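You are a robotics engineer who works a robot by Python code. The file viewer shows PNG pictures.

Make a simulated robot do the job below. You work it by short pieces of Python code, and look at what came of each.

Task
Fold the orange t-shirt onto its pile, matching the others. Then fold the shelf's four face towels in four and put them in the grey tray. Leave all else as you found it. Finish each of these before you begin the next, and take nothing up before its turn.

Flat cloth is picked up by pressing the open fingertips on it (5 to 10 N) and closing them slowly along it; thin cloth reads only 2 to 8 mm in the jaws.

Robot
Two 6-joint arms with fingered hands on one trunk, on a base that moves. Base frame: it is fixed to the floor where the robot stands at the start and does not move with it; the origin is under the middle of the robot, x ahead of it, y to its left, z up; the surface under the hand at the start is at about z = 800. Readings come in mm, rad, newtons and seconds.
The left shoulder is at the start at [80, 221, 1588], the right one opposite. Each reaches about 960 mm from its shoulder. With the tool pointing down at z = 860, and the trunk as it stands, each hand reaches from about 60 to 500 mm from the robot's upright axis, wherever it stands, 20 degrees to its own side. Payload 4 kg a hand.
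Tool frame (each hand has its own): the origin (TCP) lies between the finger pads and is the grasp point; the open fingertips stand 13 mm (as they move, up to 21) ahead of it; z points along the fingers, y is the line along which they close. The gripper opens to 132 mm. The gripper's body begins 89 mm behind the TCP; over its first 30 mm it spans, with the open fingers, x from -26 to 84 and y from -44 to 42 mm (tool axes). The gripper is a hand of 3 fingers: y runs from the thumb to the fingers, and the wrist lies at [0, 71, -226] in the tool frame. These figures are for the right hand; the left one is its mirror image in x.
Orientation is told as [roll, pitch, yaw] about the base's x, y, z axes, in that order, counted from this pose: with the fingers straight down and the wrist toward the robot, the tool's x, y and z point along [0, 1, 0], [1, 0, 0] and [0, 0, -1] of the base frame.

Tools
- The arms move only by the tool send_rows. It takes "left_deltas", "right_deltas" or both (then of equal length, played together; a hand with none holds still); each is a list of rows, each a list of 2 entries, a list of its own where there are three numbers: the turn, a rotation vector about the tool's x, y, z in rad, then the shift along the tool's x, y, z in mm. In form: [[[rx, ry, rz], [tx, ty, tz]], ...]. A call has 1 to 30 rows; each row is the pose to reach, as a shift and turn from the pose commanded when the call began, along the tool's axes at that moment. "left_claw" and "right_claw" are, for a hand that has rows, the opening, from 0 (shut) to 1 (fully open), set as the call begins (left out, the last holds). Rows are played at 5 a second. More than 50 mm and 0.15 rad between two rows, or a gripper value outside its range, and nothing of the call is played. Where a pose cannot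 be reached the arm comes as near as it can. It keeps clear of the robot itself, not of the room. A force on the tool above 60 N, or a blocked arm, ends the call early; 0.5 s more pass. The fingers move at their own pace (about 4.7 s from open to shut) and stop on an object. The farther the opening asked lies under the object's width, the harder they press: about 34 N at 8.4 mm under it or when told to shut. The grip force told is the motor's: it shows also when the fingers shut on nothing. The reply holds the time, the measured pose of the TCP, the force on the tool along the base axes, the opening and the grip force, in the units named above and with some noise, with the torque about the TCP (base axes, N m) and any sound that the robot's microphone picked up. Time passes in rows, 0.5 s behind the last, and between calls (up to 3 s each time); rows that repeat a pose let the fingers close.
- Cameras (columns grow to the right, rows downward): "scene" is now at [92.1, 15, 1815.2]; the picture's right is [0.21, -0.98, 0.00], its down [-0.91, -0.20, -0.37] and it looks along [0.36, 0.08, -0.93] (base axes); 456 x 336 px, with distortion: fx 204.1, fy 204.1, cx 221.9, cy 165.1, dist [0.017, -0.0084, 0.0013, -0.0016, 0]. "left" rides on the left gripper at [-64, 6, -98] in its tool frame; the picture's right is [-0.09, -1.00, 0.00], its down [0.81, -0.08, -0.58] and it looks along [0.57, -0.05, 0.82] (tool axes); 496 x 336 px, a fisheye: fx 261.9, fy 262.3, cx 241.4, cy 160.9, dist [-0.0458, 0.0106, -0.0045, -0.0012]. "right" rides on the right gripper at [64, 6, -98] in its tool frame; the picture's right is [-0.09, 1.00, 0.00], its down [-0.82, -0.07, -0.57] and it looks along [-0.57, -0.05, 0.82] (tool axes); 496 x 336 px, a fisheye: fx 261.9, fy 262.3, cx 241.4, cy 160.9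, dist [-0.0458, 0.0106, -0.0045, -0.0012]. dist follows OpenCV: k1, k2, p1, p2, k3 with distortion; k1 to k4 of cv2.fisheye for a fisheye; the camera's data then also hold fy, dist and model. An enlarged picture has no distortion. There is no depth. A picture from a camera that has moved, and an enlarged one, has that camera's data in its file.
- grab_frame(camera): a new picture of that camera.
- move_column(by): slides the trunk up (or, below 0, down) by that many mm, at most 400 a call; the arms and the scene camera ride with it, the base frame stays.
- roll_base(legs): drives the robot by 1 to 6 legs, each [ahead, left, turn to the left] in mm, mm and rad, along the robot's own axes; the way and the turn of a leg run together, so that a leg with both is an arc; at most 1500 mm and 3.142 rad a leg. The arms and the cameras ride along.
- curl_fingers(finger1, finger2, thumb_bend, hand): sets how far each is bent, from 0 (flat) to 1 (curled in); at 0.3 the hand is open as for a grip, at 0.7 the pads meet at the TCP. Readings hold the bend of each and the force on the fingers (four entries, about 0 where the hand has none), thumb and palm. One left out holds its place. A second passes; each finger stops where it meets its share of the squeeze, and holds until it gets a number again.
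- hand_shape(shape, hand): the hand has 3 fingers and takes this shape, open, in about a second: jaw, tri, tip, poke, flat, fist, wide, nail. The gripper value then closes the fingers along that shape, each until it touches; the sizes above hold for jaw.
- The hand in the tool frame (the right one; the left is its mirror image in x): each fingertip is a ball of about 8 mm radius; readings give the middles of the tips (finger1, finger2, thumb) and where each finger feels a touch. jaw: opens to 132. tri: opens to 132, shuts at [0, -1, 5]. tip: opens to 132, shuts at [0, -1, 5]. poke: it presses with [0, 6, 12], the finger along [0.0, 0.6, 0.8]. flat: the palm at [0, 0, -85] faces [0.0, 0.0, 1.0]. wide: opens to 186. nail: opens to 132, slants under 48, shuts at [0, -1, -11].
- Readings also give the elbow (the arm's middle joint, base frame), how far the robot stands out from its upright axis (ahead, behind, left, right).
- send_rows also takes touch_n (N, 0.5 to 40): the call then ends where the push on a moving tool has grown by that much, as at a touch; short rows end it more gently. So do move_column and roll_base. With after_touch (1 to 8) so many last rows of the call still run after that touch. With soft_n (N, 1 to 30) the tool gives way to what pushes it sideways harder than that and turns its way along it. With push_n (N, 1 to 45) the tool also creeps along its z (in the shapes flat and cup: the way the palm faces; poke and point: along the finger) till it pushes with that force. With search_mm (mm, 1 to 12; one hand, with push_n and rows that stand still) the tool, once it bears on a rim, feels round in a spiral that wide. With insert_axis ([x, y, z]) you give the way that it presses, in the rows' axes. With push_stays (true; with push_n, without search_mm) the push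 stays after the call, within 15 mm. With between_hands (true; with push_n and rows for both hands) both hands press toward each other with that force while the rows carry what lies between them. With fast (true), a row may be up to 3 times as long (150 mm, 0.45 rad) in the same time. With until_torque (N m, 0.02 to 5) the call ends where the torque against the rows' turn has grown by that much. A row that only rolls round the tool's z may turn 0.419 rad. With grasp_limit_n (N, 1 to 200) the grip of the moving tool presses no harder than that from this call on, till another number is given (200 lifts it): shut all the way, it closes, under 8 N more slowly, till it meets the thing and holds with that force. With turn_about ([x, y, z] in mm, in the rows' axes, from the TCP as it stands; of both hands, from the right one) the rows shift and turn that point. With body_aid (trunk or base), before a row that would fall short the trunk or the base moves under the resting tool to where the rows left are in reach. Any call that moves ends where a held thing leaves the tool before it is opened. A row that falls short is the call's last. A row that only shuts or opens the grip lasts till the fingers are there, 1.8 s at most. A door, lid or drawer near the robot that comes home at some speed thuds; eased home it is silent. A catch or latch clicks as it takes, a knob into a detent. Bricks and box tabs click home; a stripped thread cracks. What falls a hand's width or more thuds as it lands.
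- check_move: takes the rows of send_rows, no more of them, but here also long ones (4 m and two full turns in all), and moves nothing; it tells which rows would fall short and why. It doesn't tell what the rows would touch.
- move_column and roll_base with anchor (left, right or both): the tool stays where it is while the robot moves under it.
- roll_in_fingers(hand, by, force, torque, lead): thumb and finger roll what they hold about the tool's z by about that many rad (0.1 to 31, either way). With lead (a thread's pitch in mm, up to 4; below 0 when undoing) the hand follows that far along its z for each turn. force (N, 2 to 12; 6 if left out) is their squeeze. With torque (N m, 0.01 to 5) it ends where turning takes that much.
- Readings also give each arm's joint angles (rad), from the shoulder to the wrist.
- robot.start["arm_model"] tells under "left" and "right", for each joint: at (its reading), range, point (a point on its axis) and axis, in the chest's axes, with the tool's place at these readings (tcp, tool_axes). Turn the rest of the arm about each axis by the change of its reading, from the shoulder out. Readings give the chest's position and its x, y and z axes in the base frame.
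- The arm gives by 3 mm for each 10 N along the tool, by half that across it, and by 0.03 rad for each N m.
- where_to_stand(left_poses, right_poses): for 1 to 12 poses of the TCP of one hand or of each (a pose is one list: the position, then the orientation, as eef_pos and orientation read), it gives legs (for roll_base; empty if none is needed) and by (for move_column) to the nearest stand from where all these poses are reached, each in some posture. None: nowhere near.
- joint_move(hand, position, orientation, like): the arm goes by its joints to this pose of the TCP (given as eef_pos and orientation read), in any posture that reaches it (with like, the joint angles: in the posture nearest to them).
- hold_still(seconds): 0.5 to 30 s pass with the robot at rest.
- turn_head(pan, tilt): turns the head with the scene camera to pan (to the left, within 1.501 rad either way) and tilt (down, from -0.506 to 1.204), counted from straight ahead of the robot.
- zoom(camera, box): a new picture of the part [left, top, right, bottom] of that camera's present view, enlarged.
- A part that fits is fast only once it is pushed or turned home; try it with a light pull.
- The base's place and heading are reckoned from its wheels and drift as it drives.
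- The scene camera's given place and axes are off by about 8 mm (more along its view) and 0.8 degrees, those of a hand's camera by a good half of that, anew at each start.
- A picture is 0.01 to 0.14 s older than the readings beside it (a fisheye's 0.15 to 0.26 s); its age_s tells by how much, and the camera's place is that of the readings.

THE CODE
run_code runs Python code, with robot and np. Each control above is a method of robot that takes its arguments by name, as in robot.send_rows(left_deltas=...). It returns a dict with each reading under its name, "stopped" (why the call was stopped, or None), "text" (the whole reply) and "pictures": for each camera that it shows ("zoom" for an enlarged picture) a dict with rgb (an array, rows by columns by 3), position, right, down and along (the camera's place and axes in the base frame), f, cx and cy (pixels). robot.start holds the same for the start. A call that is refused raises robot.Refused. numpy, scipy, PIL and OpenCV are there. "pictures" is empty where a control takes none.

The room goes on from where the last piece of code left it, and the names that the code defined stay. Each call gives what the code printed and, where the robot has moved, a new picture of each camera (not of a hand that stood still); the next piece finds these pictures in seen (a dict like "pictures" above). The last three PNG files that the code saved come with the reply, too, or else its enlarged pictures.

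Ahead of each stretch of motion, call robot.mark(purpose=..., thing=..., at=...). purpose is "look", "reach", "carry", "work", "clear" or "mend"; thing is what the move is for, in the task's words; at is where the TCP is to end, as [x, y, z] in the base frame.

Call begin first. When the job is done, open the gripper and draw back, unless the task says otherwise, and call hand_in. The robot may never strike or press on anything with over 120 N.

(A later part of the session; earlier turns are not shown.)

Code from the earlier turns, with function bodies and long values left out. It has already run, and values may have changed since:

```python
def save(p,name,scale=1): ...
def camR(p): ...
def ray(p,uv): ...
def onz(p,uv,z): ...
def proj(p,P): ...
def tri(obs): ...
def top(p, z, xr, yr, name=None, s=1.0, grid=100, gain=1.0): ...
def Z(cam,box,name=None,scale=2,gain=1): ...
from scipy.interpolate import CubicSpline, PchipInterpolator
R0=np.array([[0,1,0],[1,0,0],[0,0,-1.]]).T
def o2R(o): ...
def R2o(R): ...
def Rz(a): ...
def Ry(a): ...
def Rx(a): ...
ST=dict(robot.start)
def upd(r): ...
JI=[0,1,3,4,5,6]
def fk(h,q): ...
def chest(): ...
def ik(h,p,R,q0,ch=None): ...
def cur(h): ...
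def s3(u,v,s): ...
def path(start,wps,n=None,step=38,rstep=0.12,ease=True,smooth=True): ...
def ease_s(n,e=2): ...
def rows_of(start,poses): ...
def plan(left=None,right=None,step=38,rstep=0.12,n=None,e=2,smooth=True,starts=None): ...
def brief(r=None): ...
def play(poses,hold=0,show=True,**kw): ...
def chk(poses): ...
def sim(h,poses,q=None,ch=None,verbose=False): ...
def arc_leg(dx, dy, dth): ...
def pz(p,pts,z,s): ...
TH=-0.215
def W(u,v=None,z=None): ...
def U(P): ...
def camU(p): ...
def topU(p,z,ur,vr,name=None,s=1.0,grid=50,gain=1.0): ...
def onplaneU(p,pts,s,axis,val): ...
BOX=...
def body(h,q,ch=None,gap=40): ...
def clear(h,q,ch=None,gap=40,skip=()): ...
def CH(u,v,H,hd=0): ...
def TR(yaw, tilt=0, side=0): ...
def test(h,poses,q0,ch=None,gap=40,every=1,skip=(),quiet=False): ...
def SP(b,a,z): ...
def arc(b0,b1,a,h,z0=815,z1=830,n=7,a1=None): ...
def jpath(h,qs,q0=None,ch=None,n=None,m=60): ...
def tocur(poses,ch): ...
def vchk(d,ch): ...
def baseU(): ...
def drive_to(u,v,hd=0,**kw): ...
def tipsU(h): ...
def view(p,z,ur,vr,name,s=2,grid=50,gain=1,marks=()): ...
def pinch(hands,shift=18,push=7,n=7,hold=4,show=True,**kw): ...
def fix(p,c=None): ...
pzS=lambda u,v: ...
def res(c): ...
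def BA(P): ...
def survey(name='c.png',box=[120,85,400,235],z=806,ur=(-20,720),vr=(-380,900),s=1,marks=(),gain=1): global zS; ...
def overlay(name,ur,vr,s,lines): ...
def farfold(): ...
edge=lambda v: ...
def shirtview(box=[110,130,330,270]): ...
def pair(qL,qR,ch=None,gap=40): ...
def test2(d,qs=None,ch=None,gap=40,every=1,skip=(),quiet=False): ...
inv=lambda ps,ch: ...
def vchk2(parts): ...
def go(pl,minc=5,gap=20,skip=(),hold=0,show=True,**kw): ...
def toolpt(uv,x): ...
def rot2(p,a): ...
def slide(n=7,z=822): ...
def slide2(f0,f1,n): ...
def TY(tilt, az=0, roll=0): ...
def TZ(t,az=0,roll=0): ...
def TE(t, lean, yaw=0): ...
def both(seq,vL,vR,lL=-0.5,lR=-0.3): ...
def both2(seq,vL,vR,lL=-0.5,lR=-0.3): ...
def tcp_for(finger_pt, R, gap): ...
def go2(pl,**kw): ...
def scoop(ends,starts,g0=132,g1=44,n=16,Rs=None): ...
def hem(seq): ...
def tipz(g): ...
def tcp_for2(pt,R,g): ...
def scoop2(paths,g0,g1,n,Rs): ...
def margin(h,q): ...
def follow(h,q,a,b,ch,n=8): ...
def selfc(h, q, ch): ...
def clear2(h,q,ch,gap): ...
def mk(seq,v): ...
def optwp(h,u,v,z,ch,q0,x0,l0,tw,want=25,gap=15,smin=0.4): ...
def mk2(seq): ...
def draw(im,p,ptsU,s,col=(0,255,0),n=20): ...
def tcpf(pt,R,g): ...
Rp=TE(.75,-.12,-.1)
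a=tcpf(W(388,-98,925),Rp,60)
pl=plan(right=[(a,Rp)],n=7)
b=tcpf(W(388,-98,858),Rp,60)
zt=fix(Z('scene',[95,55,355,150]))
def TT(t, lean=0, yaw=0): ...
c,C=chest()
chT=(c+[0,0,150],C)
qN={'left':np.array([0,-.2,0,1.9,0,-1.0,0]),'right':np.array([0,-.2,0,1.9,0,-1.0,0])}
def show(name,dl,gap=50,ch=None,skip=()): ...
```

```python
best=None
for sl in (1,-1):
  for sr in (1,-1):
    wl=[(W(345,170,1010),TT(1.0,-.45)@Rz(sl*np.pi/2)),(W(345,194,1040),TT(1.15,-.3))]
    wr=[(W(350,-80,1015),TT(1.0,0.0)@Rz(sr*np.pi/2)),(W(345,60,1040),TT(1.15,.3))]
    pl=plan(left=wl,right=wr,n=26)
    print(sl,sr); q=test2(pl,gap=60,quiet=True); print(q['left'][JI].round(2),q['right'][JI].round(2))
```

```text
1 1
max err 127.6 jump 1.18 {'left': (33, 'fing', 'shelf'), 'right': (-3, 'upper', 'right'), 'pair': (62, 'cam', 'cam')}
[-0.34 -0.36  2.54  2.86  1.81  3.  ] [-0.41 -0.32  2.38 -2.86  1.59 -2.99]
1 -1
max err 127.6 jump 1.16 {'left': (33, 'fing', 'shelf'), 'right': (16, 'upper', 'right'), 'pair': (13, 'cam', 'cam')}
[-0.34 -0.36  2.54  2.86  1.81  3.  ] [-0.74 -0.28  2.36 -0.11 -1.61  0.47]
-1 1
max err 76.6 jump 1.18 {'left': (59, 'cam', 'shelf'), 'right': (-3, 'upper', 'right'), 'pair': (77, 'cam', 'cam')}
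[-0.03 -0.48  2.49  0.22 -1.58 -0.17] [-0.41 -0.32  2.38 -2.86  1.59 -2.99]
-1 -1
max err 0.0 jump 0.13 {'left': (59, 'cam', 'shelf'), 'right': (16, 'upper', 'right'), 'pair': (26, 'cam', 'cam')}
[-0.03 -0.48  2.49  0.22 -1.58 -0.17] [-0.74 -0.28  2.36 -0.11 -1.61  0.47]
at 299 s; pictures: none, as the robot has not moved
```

```python
wl=[(W(345,170,1010),TT(1.0,-.45)@Rz(-np.pi/2)),(W(345,196,1040),TT(1.15,-.3))]
wr=[(W(362,-95,1012),TT(.9,-0.05)@Rz(-np.pi/2)),(W(348,58,1040),TT(1.15,.3))]
pl=plan(left=wl,right=wr,n=27)
q=test2(pl,gap=60,every=3)
for dz in (50,100,150):
    ch=(c+[0,0,dz],C); print(dz,[clear(h,q[h],ch,60) for h in q])
r=chk(pl)
```

```text
l [358  55 999] [-0.22 -0.47  2.03  2.03 -0.54  1.37] e0 (83, 'fing', 'shelf') r [ 365 -140 1010] [-0.53 -0.54  2.24 -1.48 -0.78 -1.78] e0 (19, 'upper', 'right') (143, 'fing', 'flange')
 l [ 354   91 1001] [-0.02 -0.47  2.07  1.79 -0.87  1.34] e0 (79, 'cam', 'shelf') r [ 365 -136 1010] [-0.59 -0.49  2.23 -1.45 -1.03 -1.56] e0 (21, 'upper', 'right') (161, 'fing', 'flange')
 l [ 349  128 1003] [ 0.16 -0.46  2.11  1.63 -1.19  1.18] e0 (63, 'cam', 'shelf') r [ 364 -127 1010] [-0.64 -0.43  2.24 -1.37 -1.29 -1.34] e0 (27, 'upper', 'right') (163, 'flange', 'wrist')
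 l [ 346  155 1007] [ 0.27 -0.44  2.16  1.48 -1.43  0.96] e0 (60, 'cam', 'shelf') r [ 363 -113 1011] [-0.67 -0.37  2.24 -1.27 -1.53 -1.11] e0 (38, 'upper', 'right') (154, 'fing', 'wrist')
 l [ 345  171 1010] [ 0.3  -0.43  2.21  1.32 -1.58  0.71] e0 (69, 'cam', 'shelf') r [ 362  -96 1012] [-0.69 -0.31  2.25 -1.14 -1.72 -0.85] e0 (50, 'upper', 'right') (146, 'flange', 'wrist')
 l [ 345  180 1015] [ 0.28 -0.41  2.28  1.1  -1.68  0.52] e0 (79, 'cam', 'shelf') r [ 360  -75 1015] [-0.66 -0.28  2.31 -0.89 -1.83 -0.63] e0 (59, 'upper', 'right') (154, 'flange', 'wrist')
 l [ 345  188 1021] [ 0.22 -0.41  2.36  0.85 -1.73  0.3 ] e0 (79, 'fing', 'shelf') r [ 357  -43 1020] [-0.64 -0.27  2.35 -0.62 -1.88 -0.35] e0 (64, 'upper', 'right') (145, 'cam', 'wrist')
 l [ 345  193 1029] [ 0.14 -0.43  2.43  0.59 -1.71  0.08] e0 (70, 'fing', 'shelf') r [ 354   -3 1028] [-0.65 -0.26  2.37 -0.36 -1.84 -0.01] e0 (64, 'upper', 'right') (106, 'cam', 'cam')
 l [ 345  196 1037] [ 0.03 -0.46  2.48  0.32 -1.63 -0.12] e0 (62, 'fing', 'shelf') r [ 350   42 1037] [-0.7  -0.27  2.37 -0.15 -1.69  0.34] e0 (59, 'upper', 'right') (46, 'cam', 'cam')
 l [ 345  196 1040] [-0.02 -0.48  2.49  0.23 -1.59 -0.18] e0 (61, 'fing', 'shelf') r [ 348   58 1040] [-0.73 -0.28  2.36 -0.1  -1.61  0.46] e0 (57, 'upper', 'right') (30, 'cam', 'cam')
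max err 0.0 jump 0.12 {'left': (59, 'cam', 'shelf'), 'right': (19, 'upper', 'right'), 'pair': (30, 'cam', 'cam')}
50 [(22, 'fing', 'shelf'), (19, 'fing', 'shelf')]
100 [(19, 'fing', 'shelf'), (16, 'fing', 'shelf')]
150 [(53, 'fing', 'shelf'), (50, 'fing', 'shelf')]
left hand would fall short: row 11, 12, 13, 14, 15, 16, 17 (row 11: the arm would meet the robot's body; short by 4.0 mm and 0.07 rad; another posture of the arm reaches the last pose; with body_aid the robot looks for a place from which the rows are in reach)
left fingertips at the last pose, as now bent (base frame): [[393.0, 101.0, 1074.0], [404.0, 123.0, 1071.0], [367.0, 119.0, 1003.0]]
right fingertips at the last pose, as now bent (base frame): [[372.0, -8.0, 1073.0], [374.0, -32.0, 1069.0], [341.0, -14.0, 1001.0]]
at 299 s; pictures: scene
```

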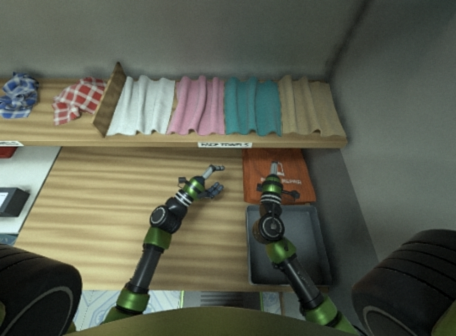

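```python
wl=[(W(362,120,1010),TT(.95,-.3)@Rz(-np.pi/2)),(W(345,196,1040),TT(1.15,-.3))]
wr=[(W(362,-105,1012),TT(.9,-0.05)@Rz(-np.pi/2)),(W(346,58,1040),TT(1.15,.3))]
pl=plan(left=wl,right=wr,n=27)
q=test2(pl,gap=60,quiet=True)
robot.mark(purpose='reach',thing='pink face towel',at=list(W(465,192,1150)))
r=go(pl,gap=60)
r=upd(robot.move_column(by=150)); brief(r)
zl=Z('left',[0,0,496,336],'a.png',2,gain=1.2)
zr=Z('right',[0,0,496,336],'b.png',2,gain=1.2)
sc=fix(Z('scene',[120,85,340,200],'c.png',2))
```

```text
max err 0.0 jump 0.12 {'left': (42, 'cam', 'shelf'), 'right': (19, 'upper', 'right'), 'pair': (30, 'cam', 'cam')}
rows 27 clear (19, 'upper', 'right', 'right', 0) ikerr 0.0 reach True
left pos [379.1, 117.8, 1039.5] ori [-0.304, -1.145, -0.211] F [0.1, 1.2, -0.4] gap 59.8 grip 0.1 q [-0.026, -0.483, 0.0, 2.499, 0.222, -1.587, -0.175]
right pos [350.8, -16.8, 1038.6] ori [0.283, -1.15, -0.201] F [-1.7, -0.1, -0.1] gap 59.8 grip 0.1 q [-0.74, -0.286, 0.0, 2.365, -0.115, -1.611, 0.468]
t 304.7 base [-70.9, 58.4, -0.207] chest [-73.2, 62.2, 1429.4] stopped: None
left pos [379.2, 118.0, 1188.5] ori [-0.305, -1.145, -0.209] F [0.5, 1.2, -0.9] gap 59.8 grip 0.1 q [-0.024, -0.483, 0.0, 2.494, 0.222, -1.581, -0.175]
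right pos [350.1, -16.6, 1187.6] ori [0.281, -1.15, -0.197] F [-1.8, -0.1, -0.3] gap 59.8 grip 0.1 q [-0.742, -0.29, 0.0, 2.361, -0.115, -1.606, 0.469]
t 306.9 base [-70.9, 58.4, -0.207] chest [-73.6, 62.2, 1580.0] stopped: None
at 307 s; pictures: scene, right, left, a.png, b.png, c.png
```

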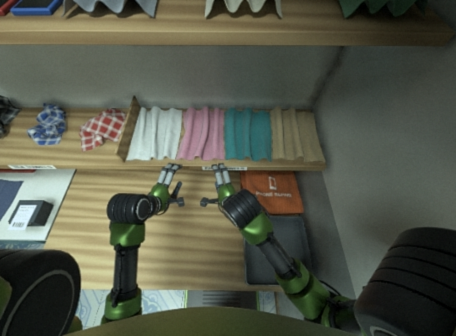

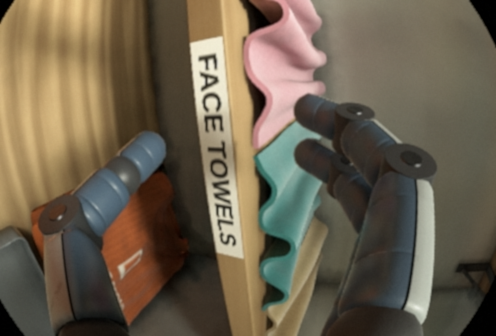

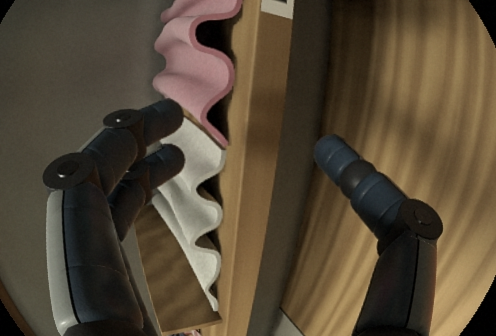

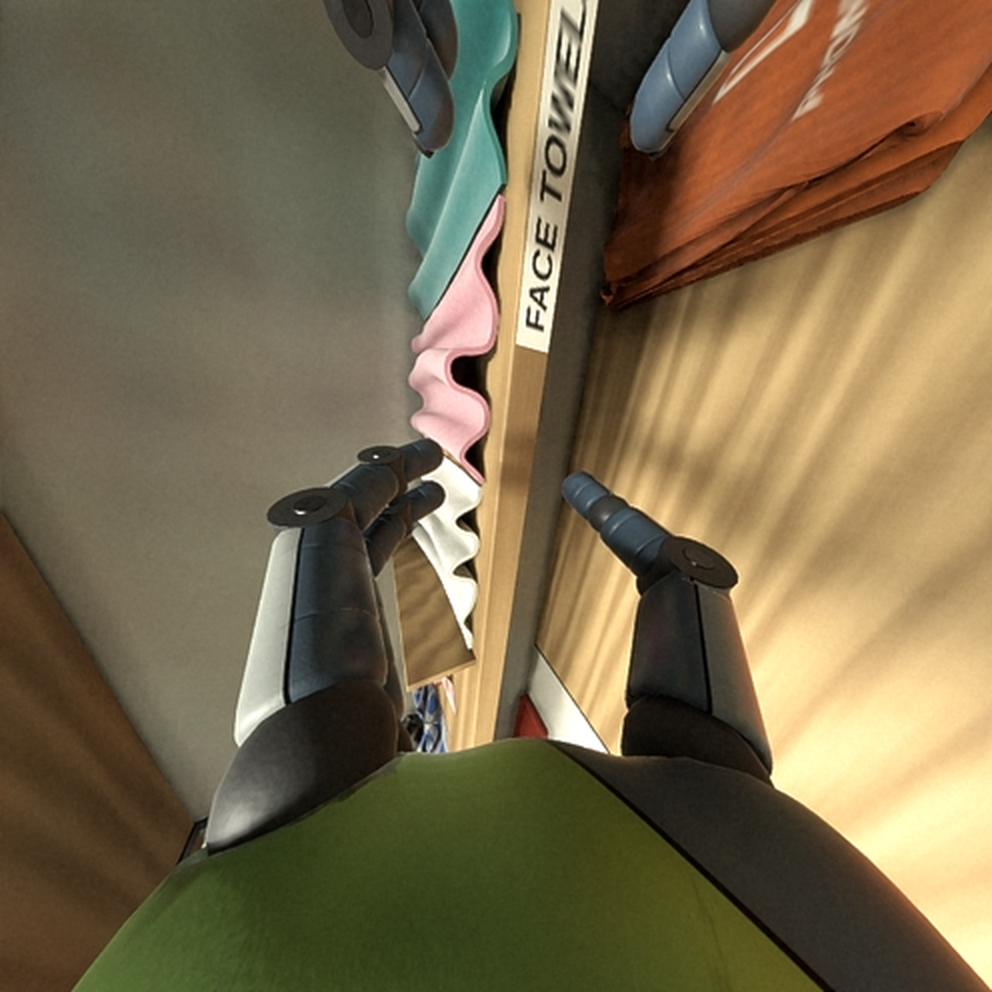

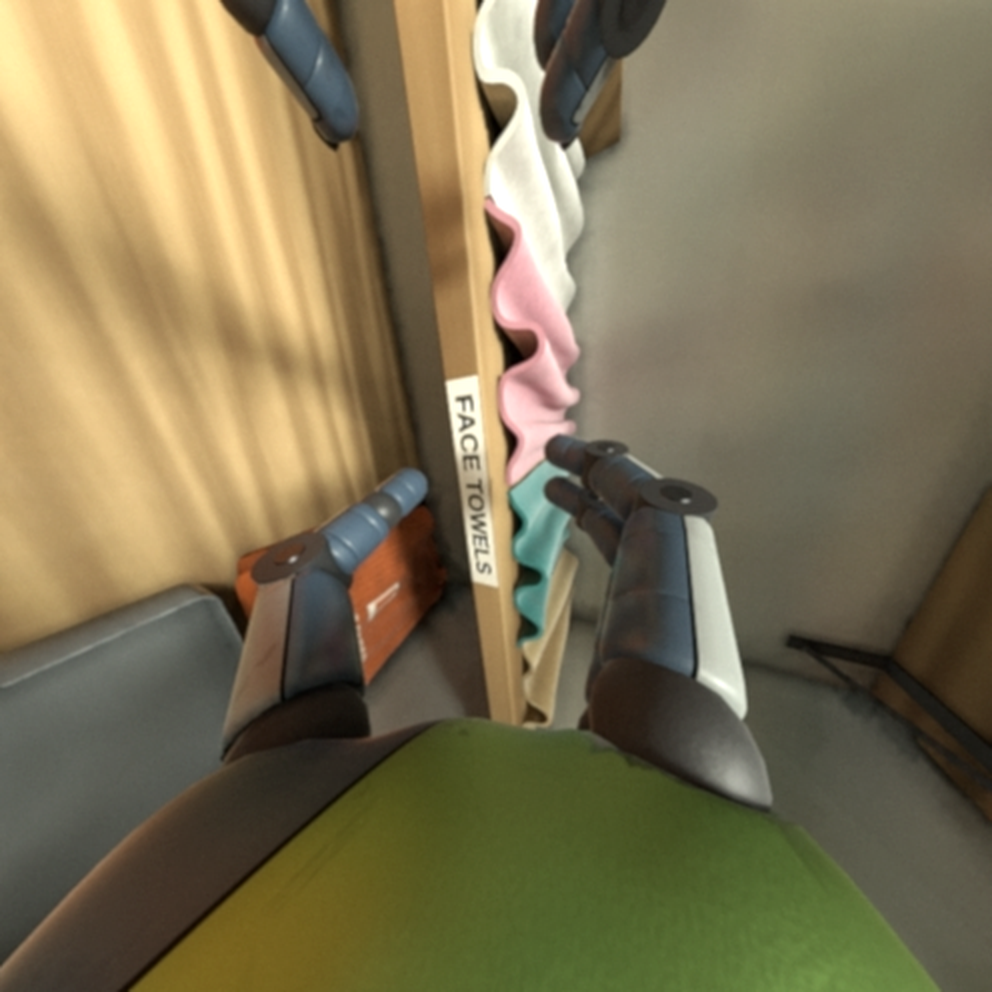

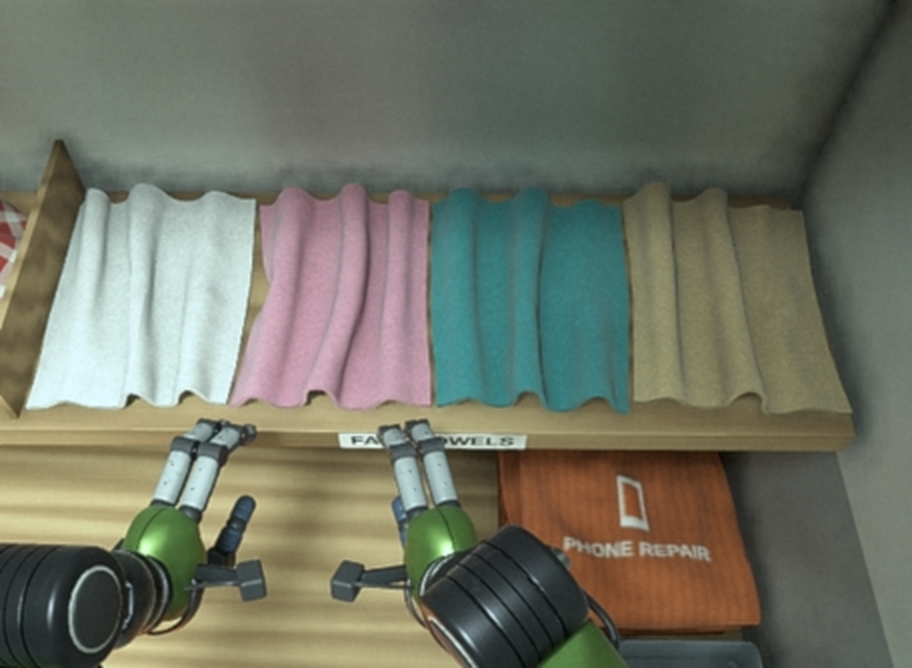

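```python
for nm,a,b in (('pink left',(483,483),(487,200)),('pink right',(502,195),(510,483)),('label top',(517,345),(478,376)),('label bot',(547,353),(446,380)),('ridge top',(452,355),(537,335))):
    X,e=tri([(zl,[s3(*a,2)]),(zr,[s3(*b,2)])]); print(nm,U(X).round(1),np.round(e,1))
for nm,a,b,cc in (('pink left',(483,483),(487,200),(229,405)),('pink right',(502,195),(510,483),(431,405)),('label top',(517,345),(478,376),(339,434)),('label bot',(547,353),(446,380),(340,449))):
    X,e=tri([(zl,[s3(*a,2)]),(zr,[s3(*b,2)]),(sc,[s3(*cc,2)])]); print(nm,U(X).round(1),np.round(e,1))
X,e=tri([(zl,[s3(472,648,2)]),(sc,[s3(27,408,2)])]); print('white left',U(X).round(1),np.round(e,1))
X,e=tri([(zl,[s3(475,663,2)]),(sc,[s3(17,417,2)])]); print('divider front',U(X).round(1),np.round(e,1))
X,e=tri([(zr,[s3(520,643,2)]),(sc,[s3(628,412,2)])]); print('teal right',U(X).round(1),np.round(e,1))
print(tipsU('left').round(),tipsU('right').round())
view(sc,1166,(380,720),(-370,440),'c.png',1.5,50)
```

```text
pink left [ 409.8  212.5 1165.6] [1.3 1.3]
pink right [ 405.1   44.4 1170.2] [0.9 0.9]
label top [ 388.1  119.  1160.2] [0.9 0.9]
label bot [ 385.4  119.5 1138.1] [1.6 1.6]
ridge top [ 385.4  132.6 1200.5] [1.6 1.6]
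pink left [ 427.4  220.  1158.9] [2.4 4.9 3. ]
pink right [ 425.3   35.8 1163.1] [5.  3.7 4. ]
label top [ 400.9  118.4 1154.4] [3.2 3.5 2.7]
label bot [ 398.2  119.1 1130.6] [3.3 4.1 3.2]
white left [ 420.8  399.8 1162. ] [3.4 3.4]
divider front [ 409.6  406.1 1163.1] [4.5 4.5]
teal right [ 420.8 -139.1 1163.8] [2.4 2.4]
[[ 363.  183. 1223.]
 [ 369.  206. 1219.]
 [ 333.  195. 1151.]] [[ 363.   73. 1222.]
 [ 369.   49. 1219.]
 [ 333.   60. 1150.]]
at 307 s; pictures: c.png
```

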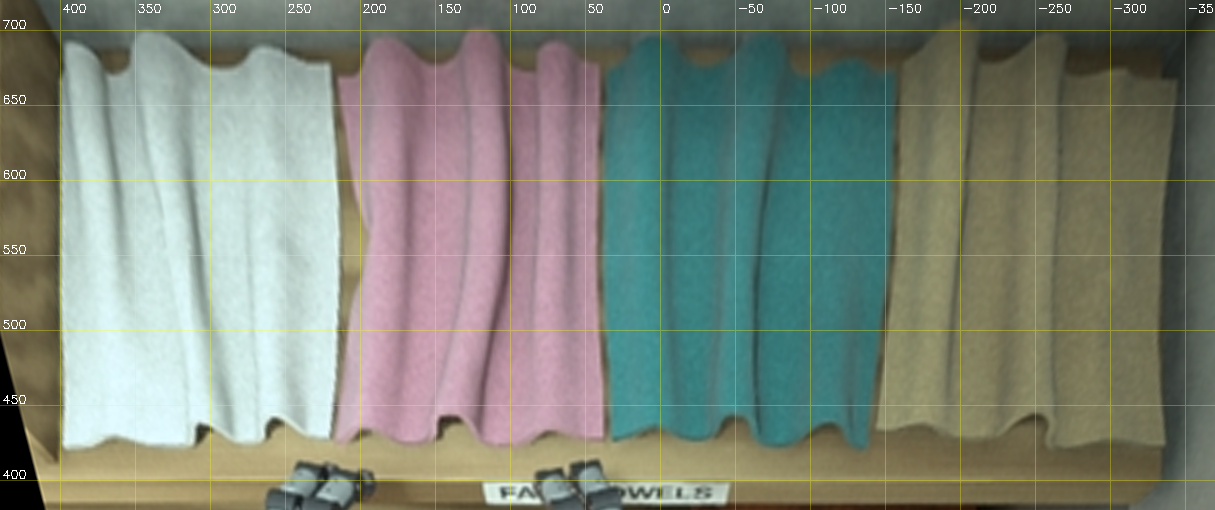

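```python
BOX['shelf']=([398,-345,1130],[700,1900,1160]); LO=np.array([b[0] for b in BOX.values()],float); HI=np.array([b[1] for b in BOX.values()],float)
RL=TT(1.35,-.3); RR=TT(1.35,.3); g=70
def fp(u,v,z,R,g): return (tcpf(W(u,v,z),R,g),R)
pl=plan(left=[fp(410,192,1200,TT(1.3,-.3),g),fp(455,190,1193,RL,g),fp(466,190,1181,RL,g)],right=[fp(410,60,1198,TT(1.3,.3),g),fp(455,60,1190,RR,g),fp(466,60,1180,RR,g)],n=10)
r=go(pl,gap=70,minc=-3,left_claw=.53,right_claw=.53,show=False)
print(ST['left_wrist_force'],ST['right_wrist_force'])
pl=plan(left=[fp(466,190,1165,RL,g)],right=[fp(466,60,1165,RR,g)],n=4)
r=go(pl,gap=70,skip=('shelf',),touch_n=4)
print(tipsU('left').round(),tipsU('right').round(),ST['left_finger forces'],ST['right_finger forces'])
zl=Z('left',[120,20,400,300],'a.png',2,gain=1.3)
zr=Z('right',[100,20,380,300],'b.png',2,gain=1.2)
```

```text
rows 10 clear (2, 'fing', 'shelf', 'left', 6) ikerr 0.0 reach True
[0.2, 1.1, -0.3] [-2.4, -0.1, 0.3]
rows 4 clear (25, 'cam', 'cam', 'pair', 0) ikerr 0.0 reach True
left pos [482.1, 91.1, 1128.8] ori [-0.321, -1.36, -0.196] F [0.8, 1.1, 3.9] gap 71.5 grip 0.0 q [-0.035, -0.316, 0.0, 2.089, 0.237, -1.14, -0.272]
right pos [453.9, -39.2, 1128.3] ori [0.311, -1.354, -0.225] F [-0.9, 0.4, 3.7] gap 71.3 grip 0.1 q [-0.564, -0.188, 0.0, 1.984, -0.131, -1.138, 0.312]
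t 311.8 base [-70.9, 58.4, -0.207] chest [-73.0, 62.3, 1579.9] stopped: stopped in row 4 (left hand): the force on the tool changed by as much as was asked; the commanded pose now lies on the row's line, as far along as the tool got
[[ 463.  179. 1172.]
 [ 469.  202. 1171.]
 [ 446.  191. 1085.]] [[ 463.   71. 1170.]
 [ 470.   48. 1172.]
 [ 446.   59. 1084.]] [0.0, 0.0, 0.0, 0.0, 0.0, 0.1] [0.0, 0.0, 0.0, 0.1, 0.0, 0.0]
at 312 s; pictures: scene, right, left, a.png, b.png
```

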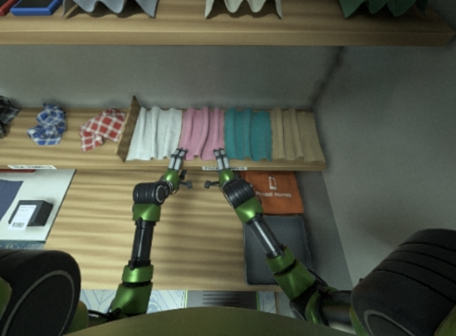

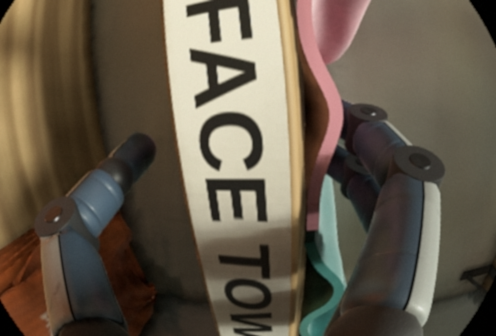

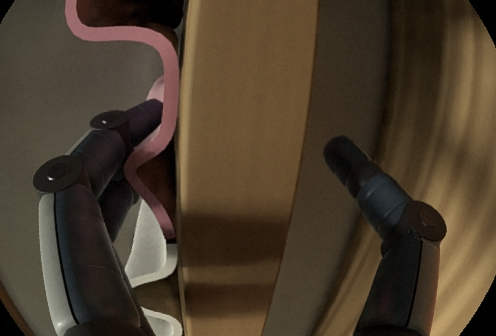

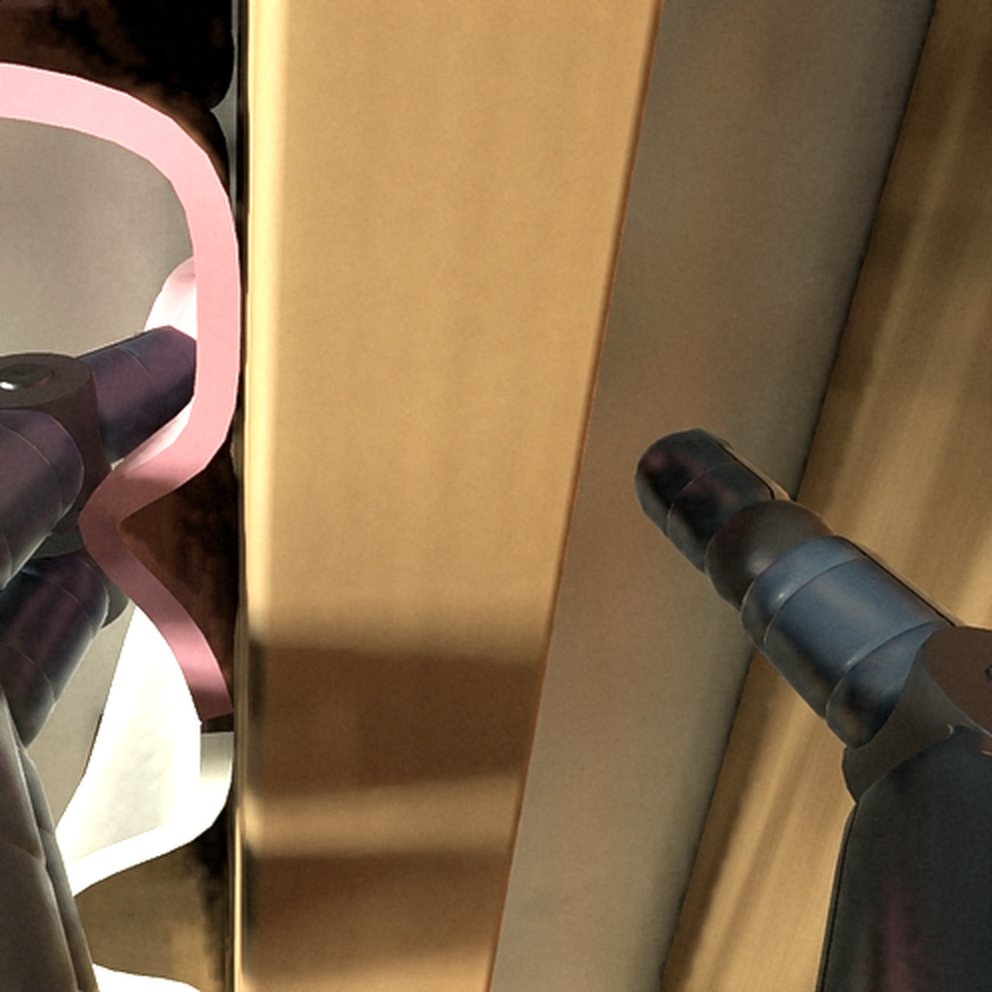

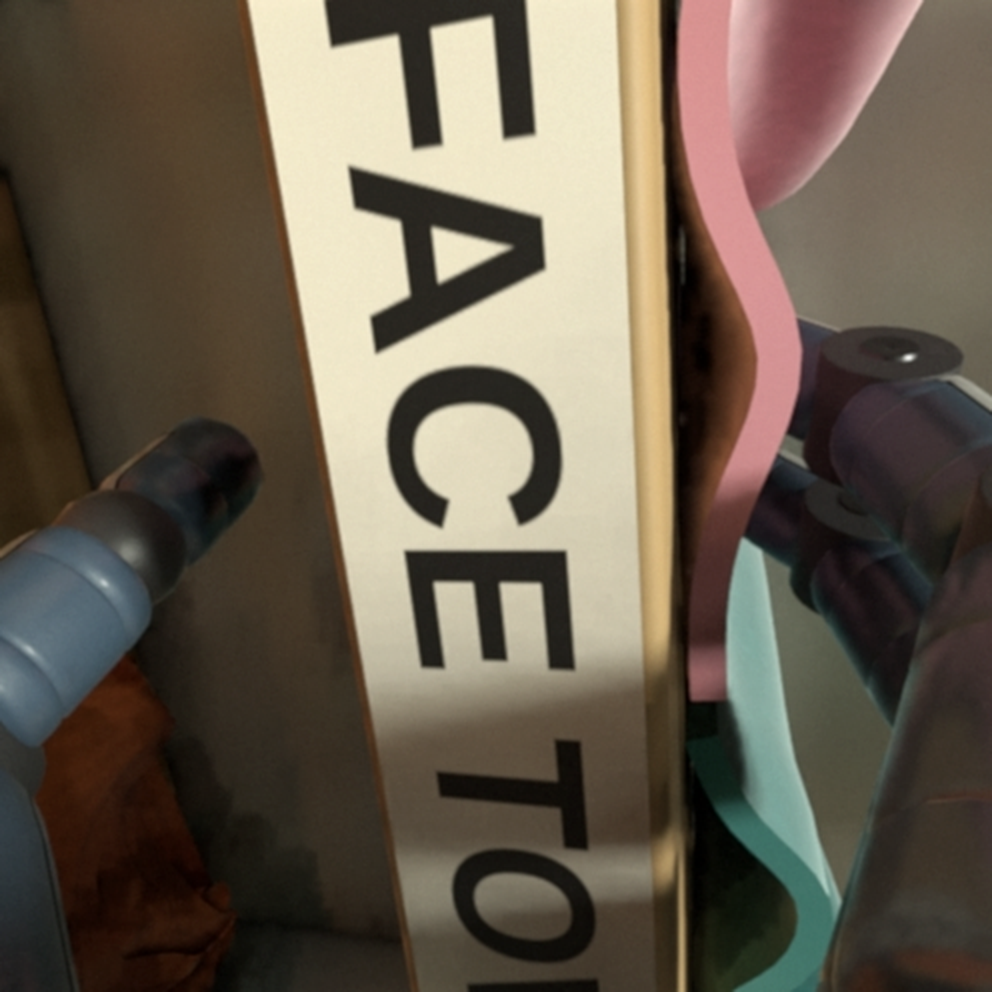

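```python
def fpos(h):
    t=tipsU(h); return (t[0]+t[1])/2
def dragplan(dv={'left':0,'right':0},ue=404,uf=387,dvf={'left':0,'right':0}):
    pl={}
    for h in('left','right'):
        p,R=cur(h); x=U(p); f=fpos(h); D=f[0]-ue; ps=[]
        for s in (.06,.2,.4,.62,.82,.95,1): ps.append((W(x[0]-D*s,x[1]+dv[h]*s,x[2]),R))
        for s,dz in ((.1,3),(.5,5),(.85,6),(1,6)): ps.append((W(x[0]-D-(ue-uf)*s,x[1]+dv[h]+dvf[h]*s,x[2]+dz),R))
        pl[h]=ps
    return pl
robot.mark(purpose='reach',thing='pink face towel',at=list(W(387,194,1170)))
r=go(dragplan(dvf={'left':4,'right':-1}),gap=70,skip=('shelf',))
print(tipsU('left').round(),tipsU('right').round())
zl=Z('left',[100,20,400,320],'a.png',2,gain=1.3)
zr=Z('right',[100,20,400,320],'b.png',2,gain=1.2)
sc=fix(Z('scene',[145,100,275,195],'c.png',2))
```

```text
rows 11 clear (25, 'cam', 'cam', 'pair', 0) ikerr 0.0 reach True
left pos [405.7, 111.1, 1134.6] ori [-0.281, -1.351, -0.234] F [0.6, 0.7, -0.4] gap 69.5 grip 0.1 q [-0.033, -0.538, 0.0, 2.257, 0.237, -1.096, -0.288]
right pos [375.4, -23.0, 1134.0] ori [0.311, -1.351, -0.225] F [-2.1, -0.1, -0.2] gap 69.0 grip 0.1 q [-0.737, -0.363, 0.0, 2.143, -0.244, -1.157, 0.499]
t 315.3 base [-70.9, 58.4, -0.207] chest [-73.3, 62.2, 1579.8] stopped: None
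[[ 383.  182. 1175.]
 [ 391.  205. 1174.]
 [ 366.  194. 1091.]] [[ 382.   70. 1176.]
 [ 389.   47. 1173.]
 [ 366.   58. 1090.]]
at 316 s; pictures: scene, right, left, a.png, b.png, c.png
```

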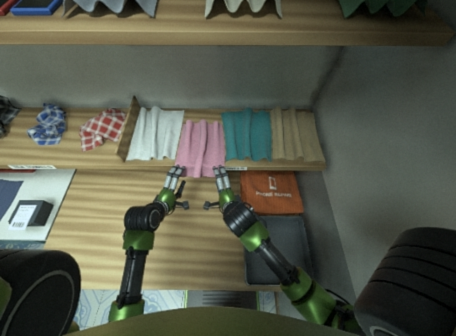

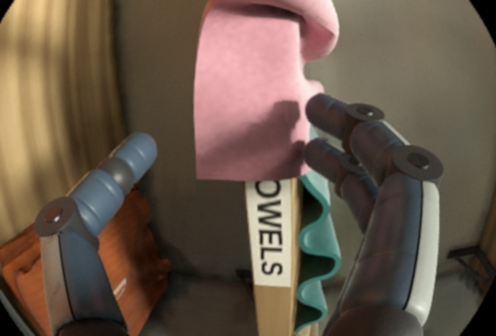

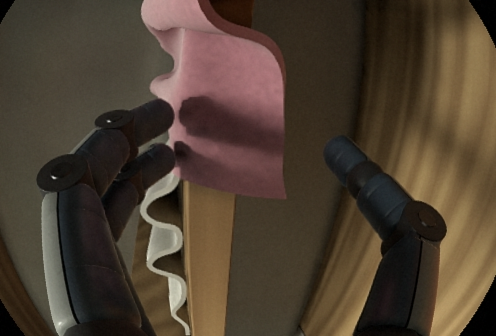

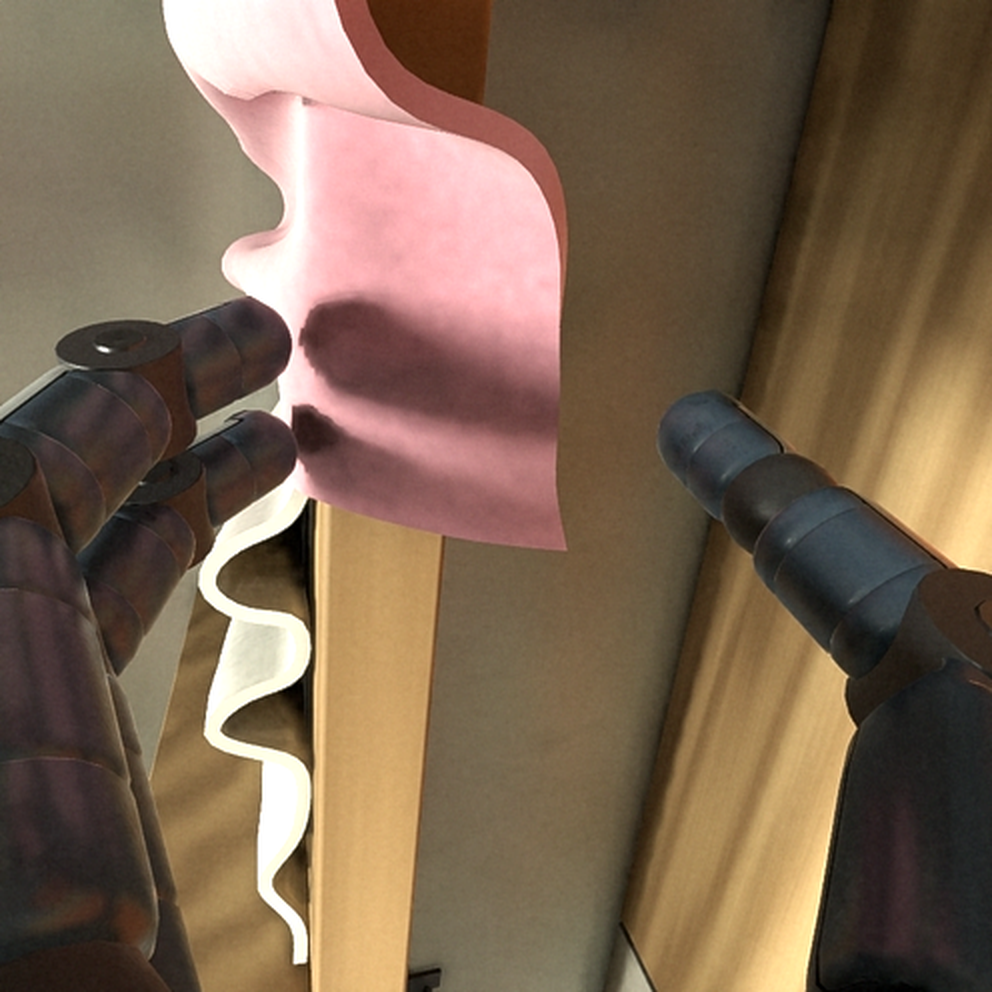

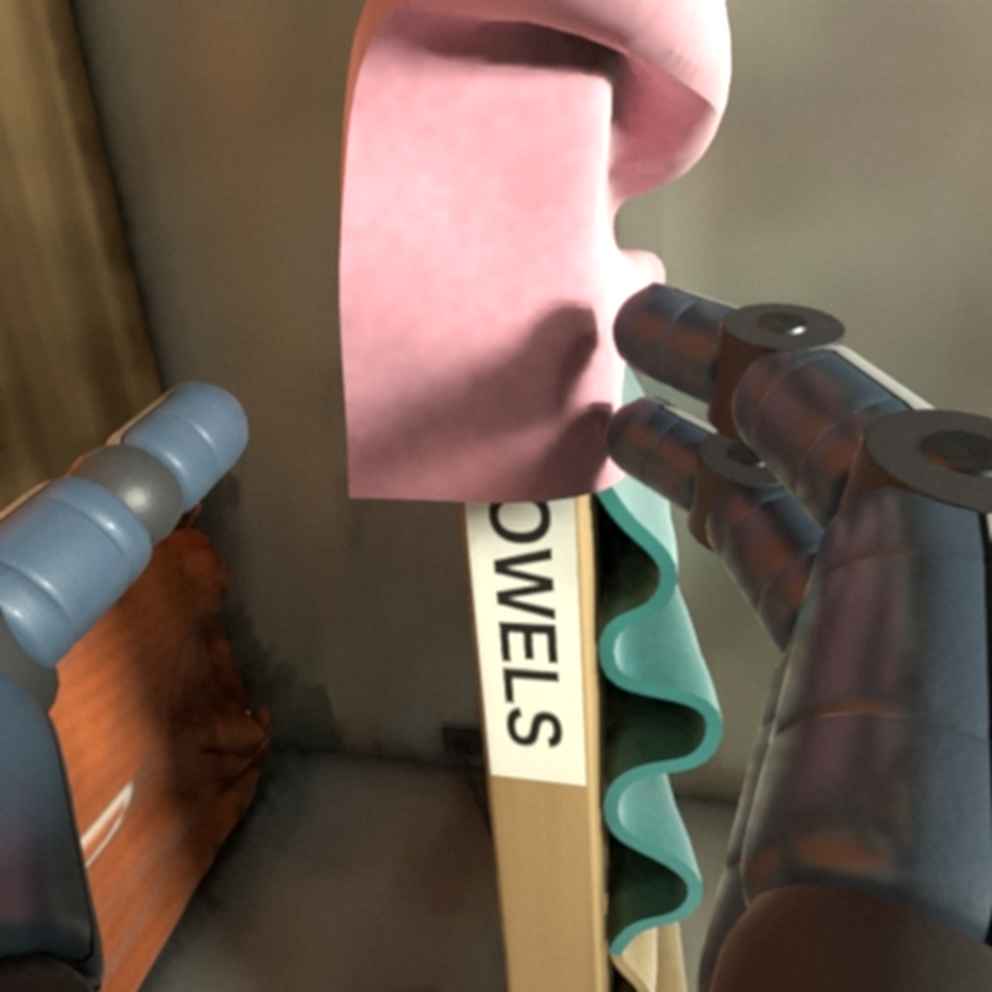

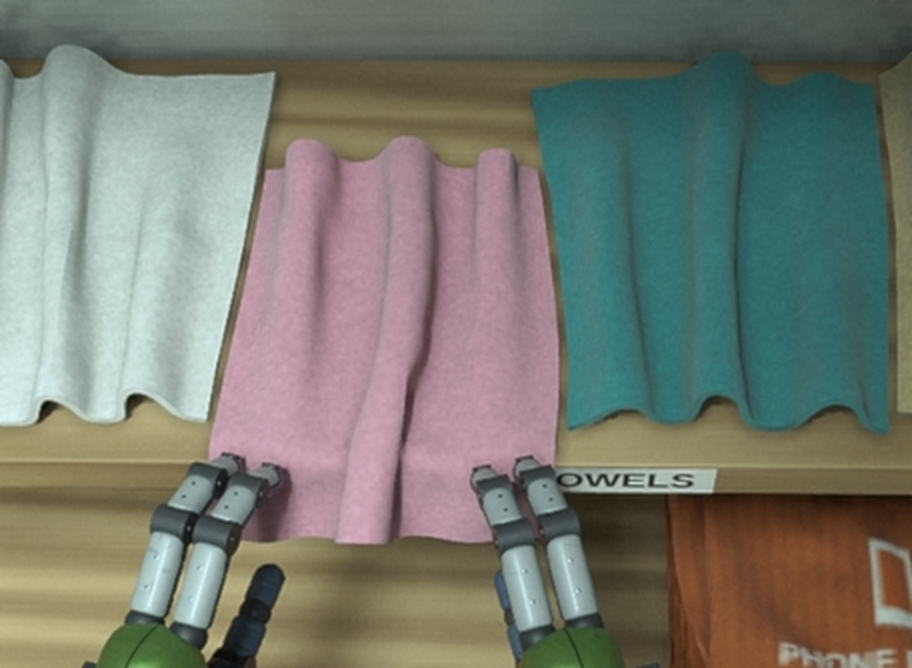

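```python
for v in (212,217,222): print(v,onplaneU(zl,[(567,550),(440,535),(310,497)],2,1,v).round())
for v in (42,37,32): print(v,onplaneU(zr,[(350,497),(470,502),(605,490)],2,1,v).round())
print(U(np.array(zl['position'])),U(np.array(zr['position'])))
X,e=tri([(zl,[s3(567,550,2)]),(sc,[s3(215,530,2)])]); print('L',U(X).round(1),np.round(e,1))
# shelf face from its lower edge (z about 1131) and top edge
print('edge L',onplaneU(zl,[(442,540),(408,990)],2,2,1131).round(),'edge R',onplaneU(zr,[(465,510),(506,990)],2,2,1131).round())
print('scene edge',onplaneU(sc,[(245,540),(490,541)],2,2,1120).round(),onplaneU(sc,[(100,463),(800,474)],2,2,1160).round())
X,e=tri([(zr,[s3(585,786,2)]),(sc,[s3(717,470,2)])]); print('label top right',U(X).round(1),np.round(e,1))
X,e=tri([(zr,[s3(492,775,2)]),(sc,[s3(711,492,2)])]); print('label bot right',U(X).round(1),np.round(e,1))
```

```text
212 [[ 355.  212. 1117.]
 [ 363.  212. 1138.]
 [ 382.  212. 1161.]]
217 [[ 365.  217. 1112.]
 [ 373.  217. 1136.]
 [ 394.  217. 1160.]]
222 [[ 374.  222. 1107.]
 [ 384.  222. 1133.]
 [ 407.  222. 1160.]]
42 [[ 378.   42. 1107.]
 [ 376.   42. 1134.]
 [ 383.   42. 1161.]]
37 [[ 390.   37. 1101.]
 [ 387.   37. 1131.]
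 [ 395.   37. 1160.]]
32 [[ 402.   32. 1095.]
 [ 399.   32. 1128.]
 [ 408.   32. 1160.]]
[ 263.97722939  163.58518381 1164.7       ] [ 262.47024602   89.86640058 1164.        ]
L [ 394.1  228.6 1097.3] [3.4 3.4]
edge L [[ 388.  226. 1131.]
 [ 383.  366. 1131.]] edge R [[ 382.   37. 1131.]
 [ 378. -108. 1131.]]
scene edge [[ 378.  203. 1120.]
 [ 379.   71. 1120.]] [[ 403.  274. 1160.]
 [ 399.  -91. 1160.]]
label top right [ 401.5  -50.5 1154.3] [3.2 3.2]
label bot right [ 401.8  -50.4 1128.3] [3.8 3.8]
at 316 s; pictures: none, as the robot has not moved
```

```python
def tht(pt,R,g): return pt-R@np.array([0,-(g/2+9),4.])
def tp(u,v,z,R,g): return (tht(W(u,v,z),R,g),R)
pl=plan(left=[tp(368,195,1080,RL,92),tp(403,195,1084,RL,92)],right=[tp(368,58,1078,RR,92),tp(410,58,1079,RR,92)],n=6)
r=go(pl,gap=92,skip=('shelf',),left_claw=.7,right_claw=.7,show=False)
print(tipsU('left').round(),tipsU('right').round())
zl=Z('left',[100,20,400,320],'a.png',2,gain=1.3)
zr=Z('right',[100,20,400,320],'b.png',2,gain=1.2)
```

```text
rows 6 clear (31, 'cam', 'cam', 'pair', 0) ikerr 0.0 reach True
[[ 425.  184. 1190.]
 [ 432.  206. 1188.]
 [ 404.  196. 1083.]] [[ 432.   70. 1186.]
 [ 439.   47. 1184.]
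 [ 410.   58. 1079.]]
at 317 s; pictures: scene, right, left, a.png, b.png
```

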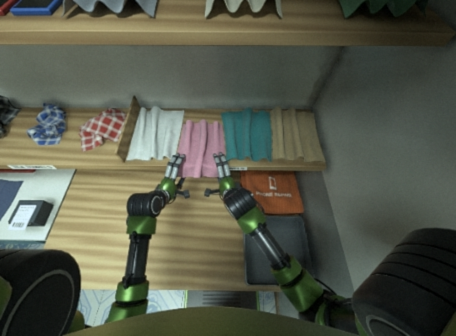

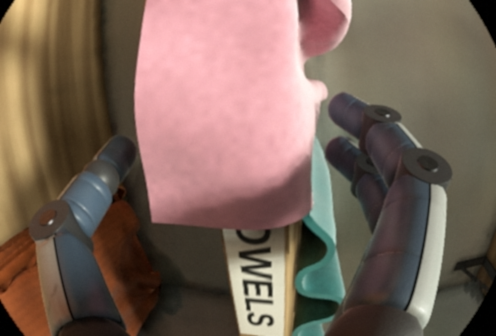

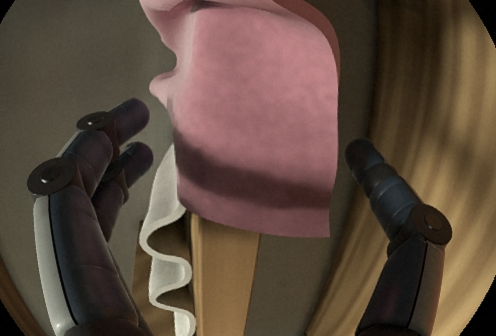

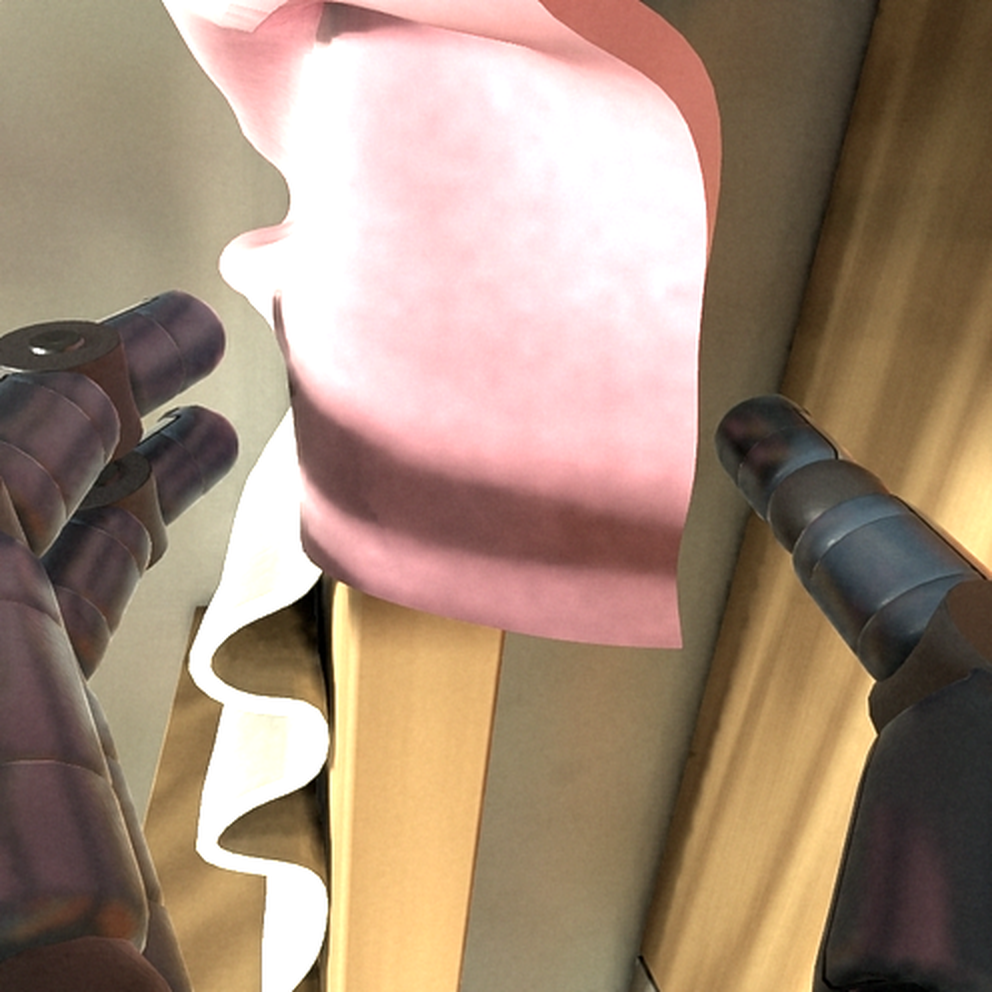

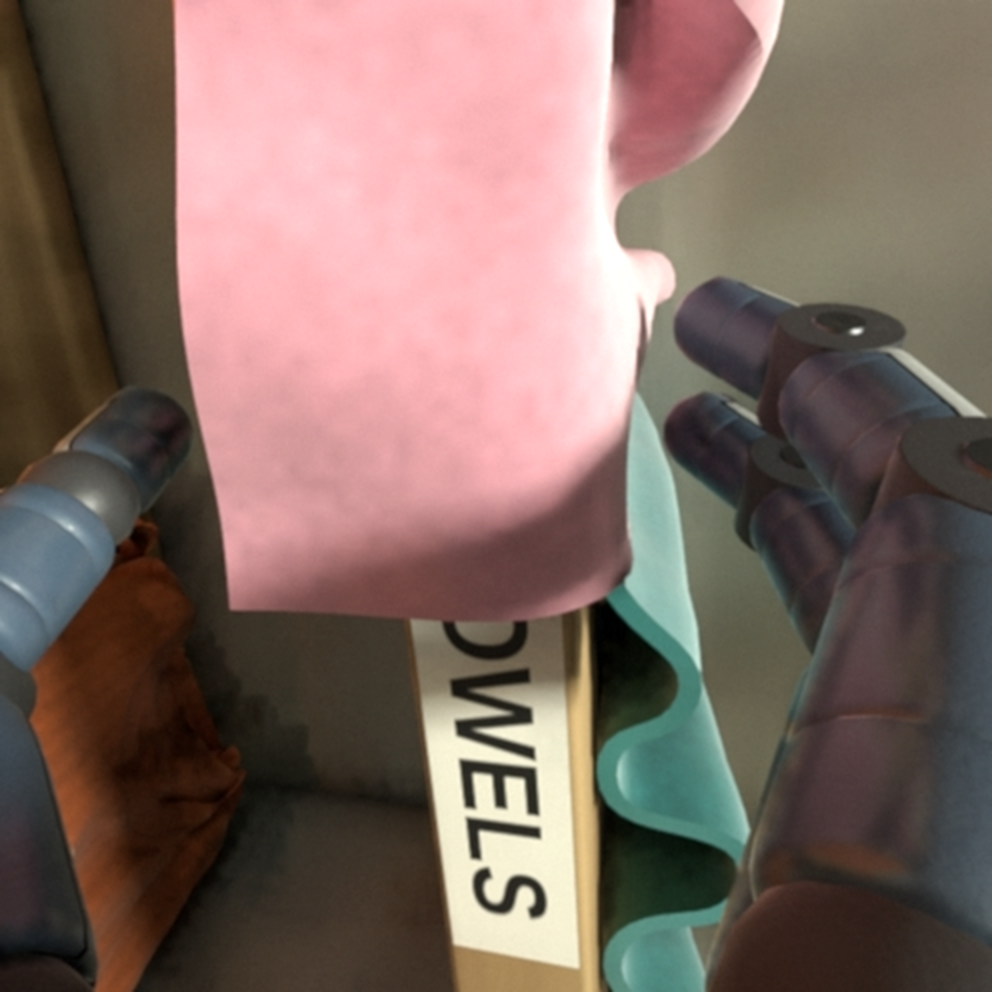

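```python
for v in (214,217,220,223): print(v,onplaneU(zl,[(682,648)],2,1,v).round())
for v in (43,40,37,34): print(v,onplaneU(zr,[(230,609)],2,1,v).round())
print('edge L',onplaneU(zl,[(503,635),(470,990)],2,2,1129).round(),'edge R',onplaneU(zr,[(408,625),(455,990)],2,2,1129).round())
```

```text
214 [[ 365.  214. 1115.]]
217 [[ 369.  217. 1112.]]
220 [[ 373.  220. 1109.]]
223 [[ 377.  223. 1106.]]
43 [[ 378.   43. 1107.]]
40 [[ 382.   40. 1104.]]
37 [[ 386.   37. 1100.]]
34 [[ 391.   34. 1097.]]
edge L [[ 397.  232. 1129.]
 [ 390.  319. 1129.]] edge R [[ 392.   32. 1129.]
 [ 392.  -54. 1129.]]
at 317 s; pictures: none, as the robot has not moved
```

```python
def scoopT(paths,g0,n,Rs,g1=3):
    pl={}
    for h,pts in paths.items():
        pts=np.array(pts,float); f=PchipInterpolator(np.linspace(0,1,len(pts)),pts); ps=[]
        for i in range(1,n+1):
            x=i/n; g=g0-(g0-g1)*x; ps.append(tp(*f(x),Rs[h],g))
        pl[h]=ps
    return pl
pl=scoopT({'left':[(404,196,1083),(398,198,1102),(386,199,1122),(371,199,1143),(361,199,1158)],'right':[(410,58,1079),(402,61,1100),(387,62,1121),(371,62,1143),(361,62,1158)]},92,16,{'left':RL,'right':RR})
r=go2(pl,gap=40,skip=('shelf',),hold=2,left_claw=0,right_claw=0,grasp_limit_n=12)
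print(tipsU('left').round(),tipsU('right').round())
zl=Z('left',[100,20,400,320],'a.png',2,gain=1.3)
zr=Z('right',[100,20,400,320],'b.png',2,gain=1.2)
sc=fix(Z('scene',[145,100,275,195],'c.png',2))
```

```text
rows 16 clear (31, 'cam', 'cam', 'pair', 2) ikerr 0.0 reach True
left pos [393.9, 119.1, 1169.5] ori [-0.323, -1.349, -0.194] F [0.8, 1.1, -0.7] gap 0.0 grip 11.8 q [0.002, -0.569, 0.0, 2.374, 0.257, -1.187, -0.298]
right pos [364.0, -17.1, 1169.1] ori [0.269, -1.349, -0.185] F [-2.2, 0.0, -0.3] gap 0.0 grip 12.3 q [-0.785, -0.363, 0.0, 2.248, -0.267, -1.278, 0.515]
t 321.7 base [-70.9, 58.4, -0.207] chest [-73.4, 62.2, 1579.9] stopped: None
[[ 363.  188. 1176.]
 [ 371.  210. 1174.]
 [ 364.  199. 1161.]] [[ 363.   74. 1176.]
 [ 371.   52. 1173.]
 [ 362.   62. 1161.]]
at 322 s; pictures: scene, right, left, a.png, b.png, c.png
```

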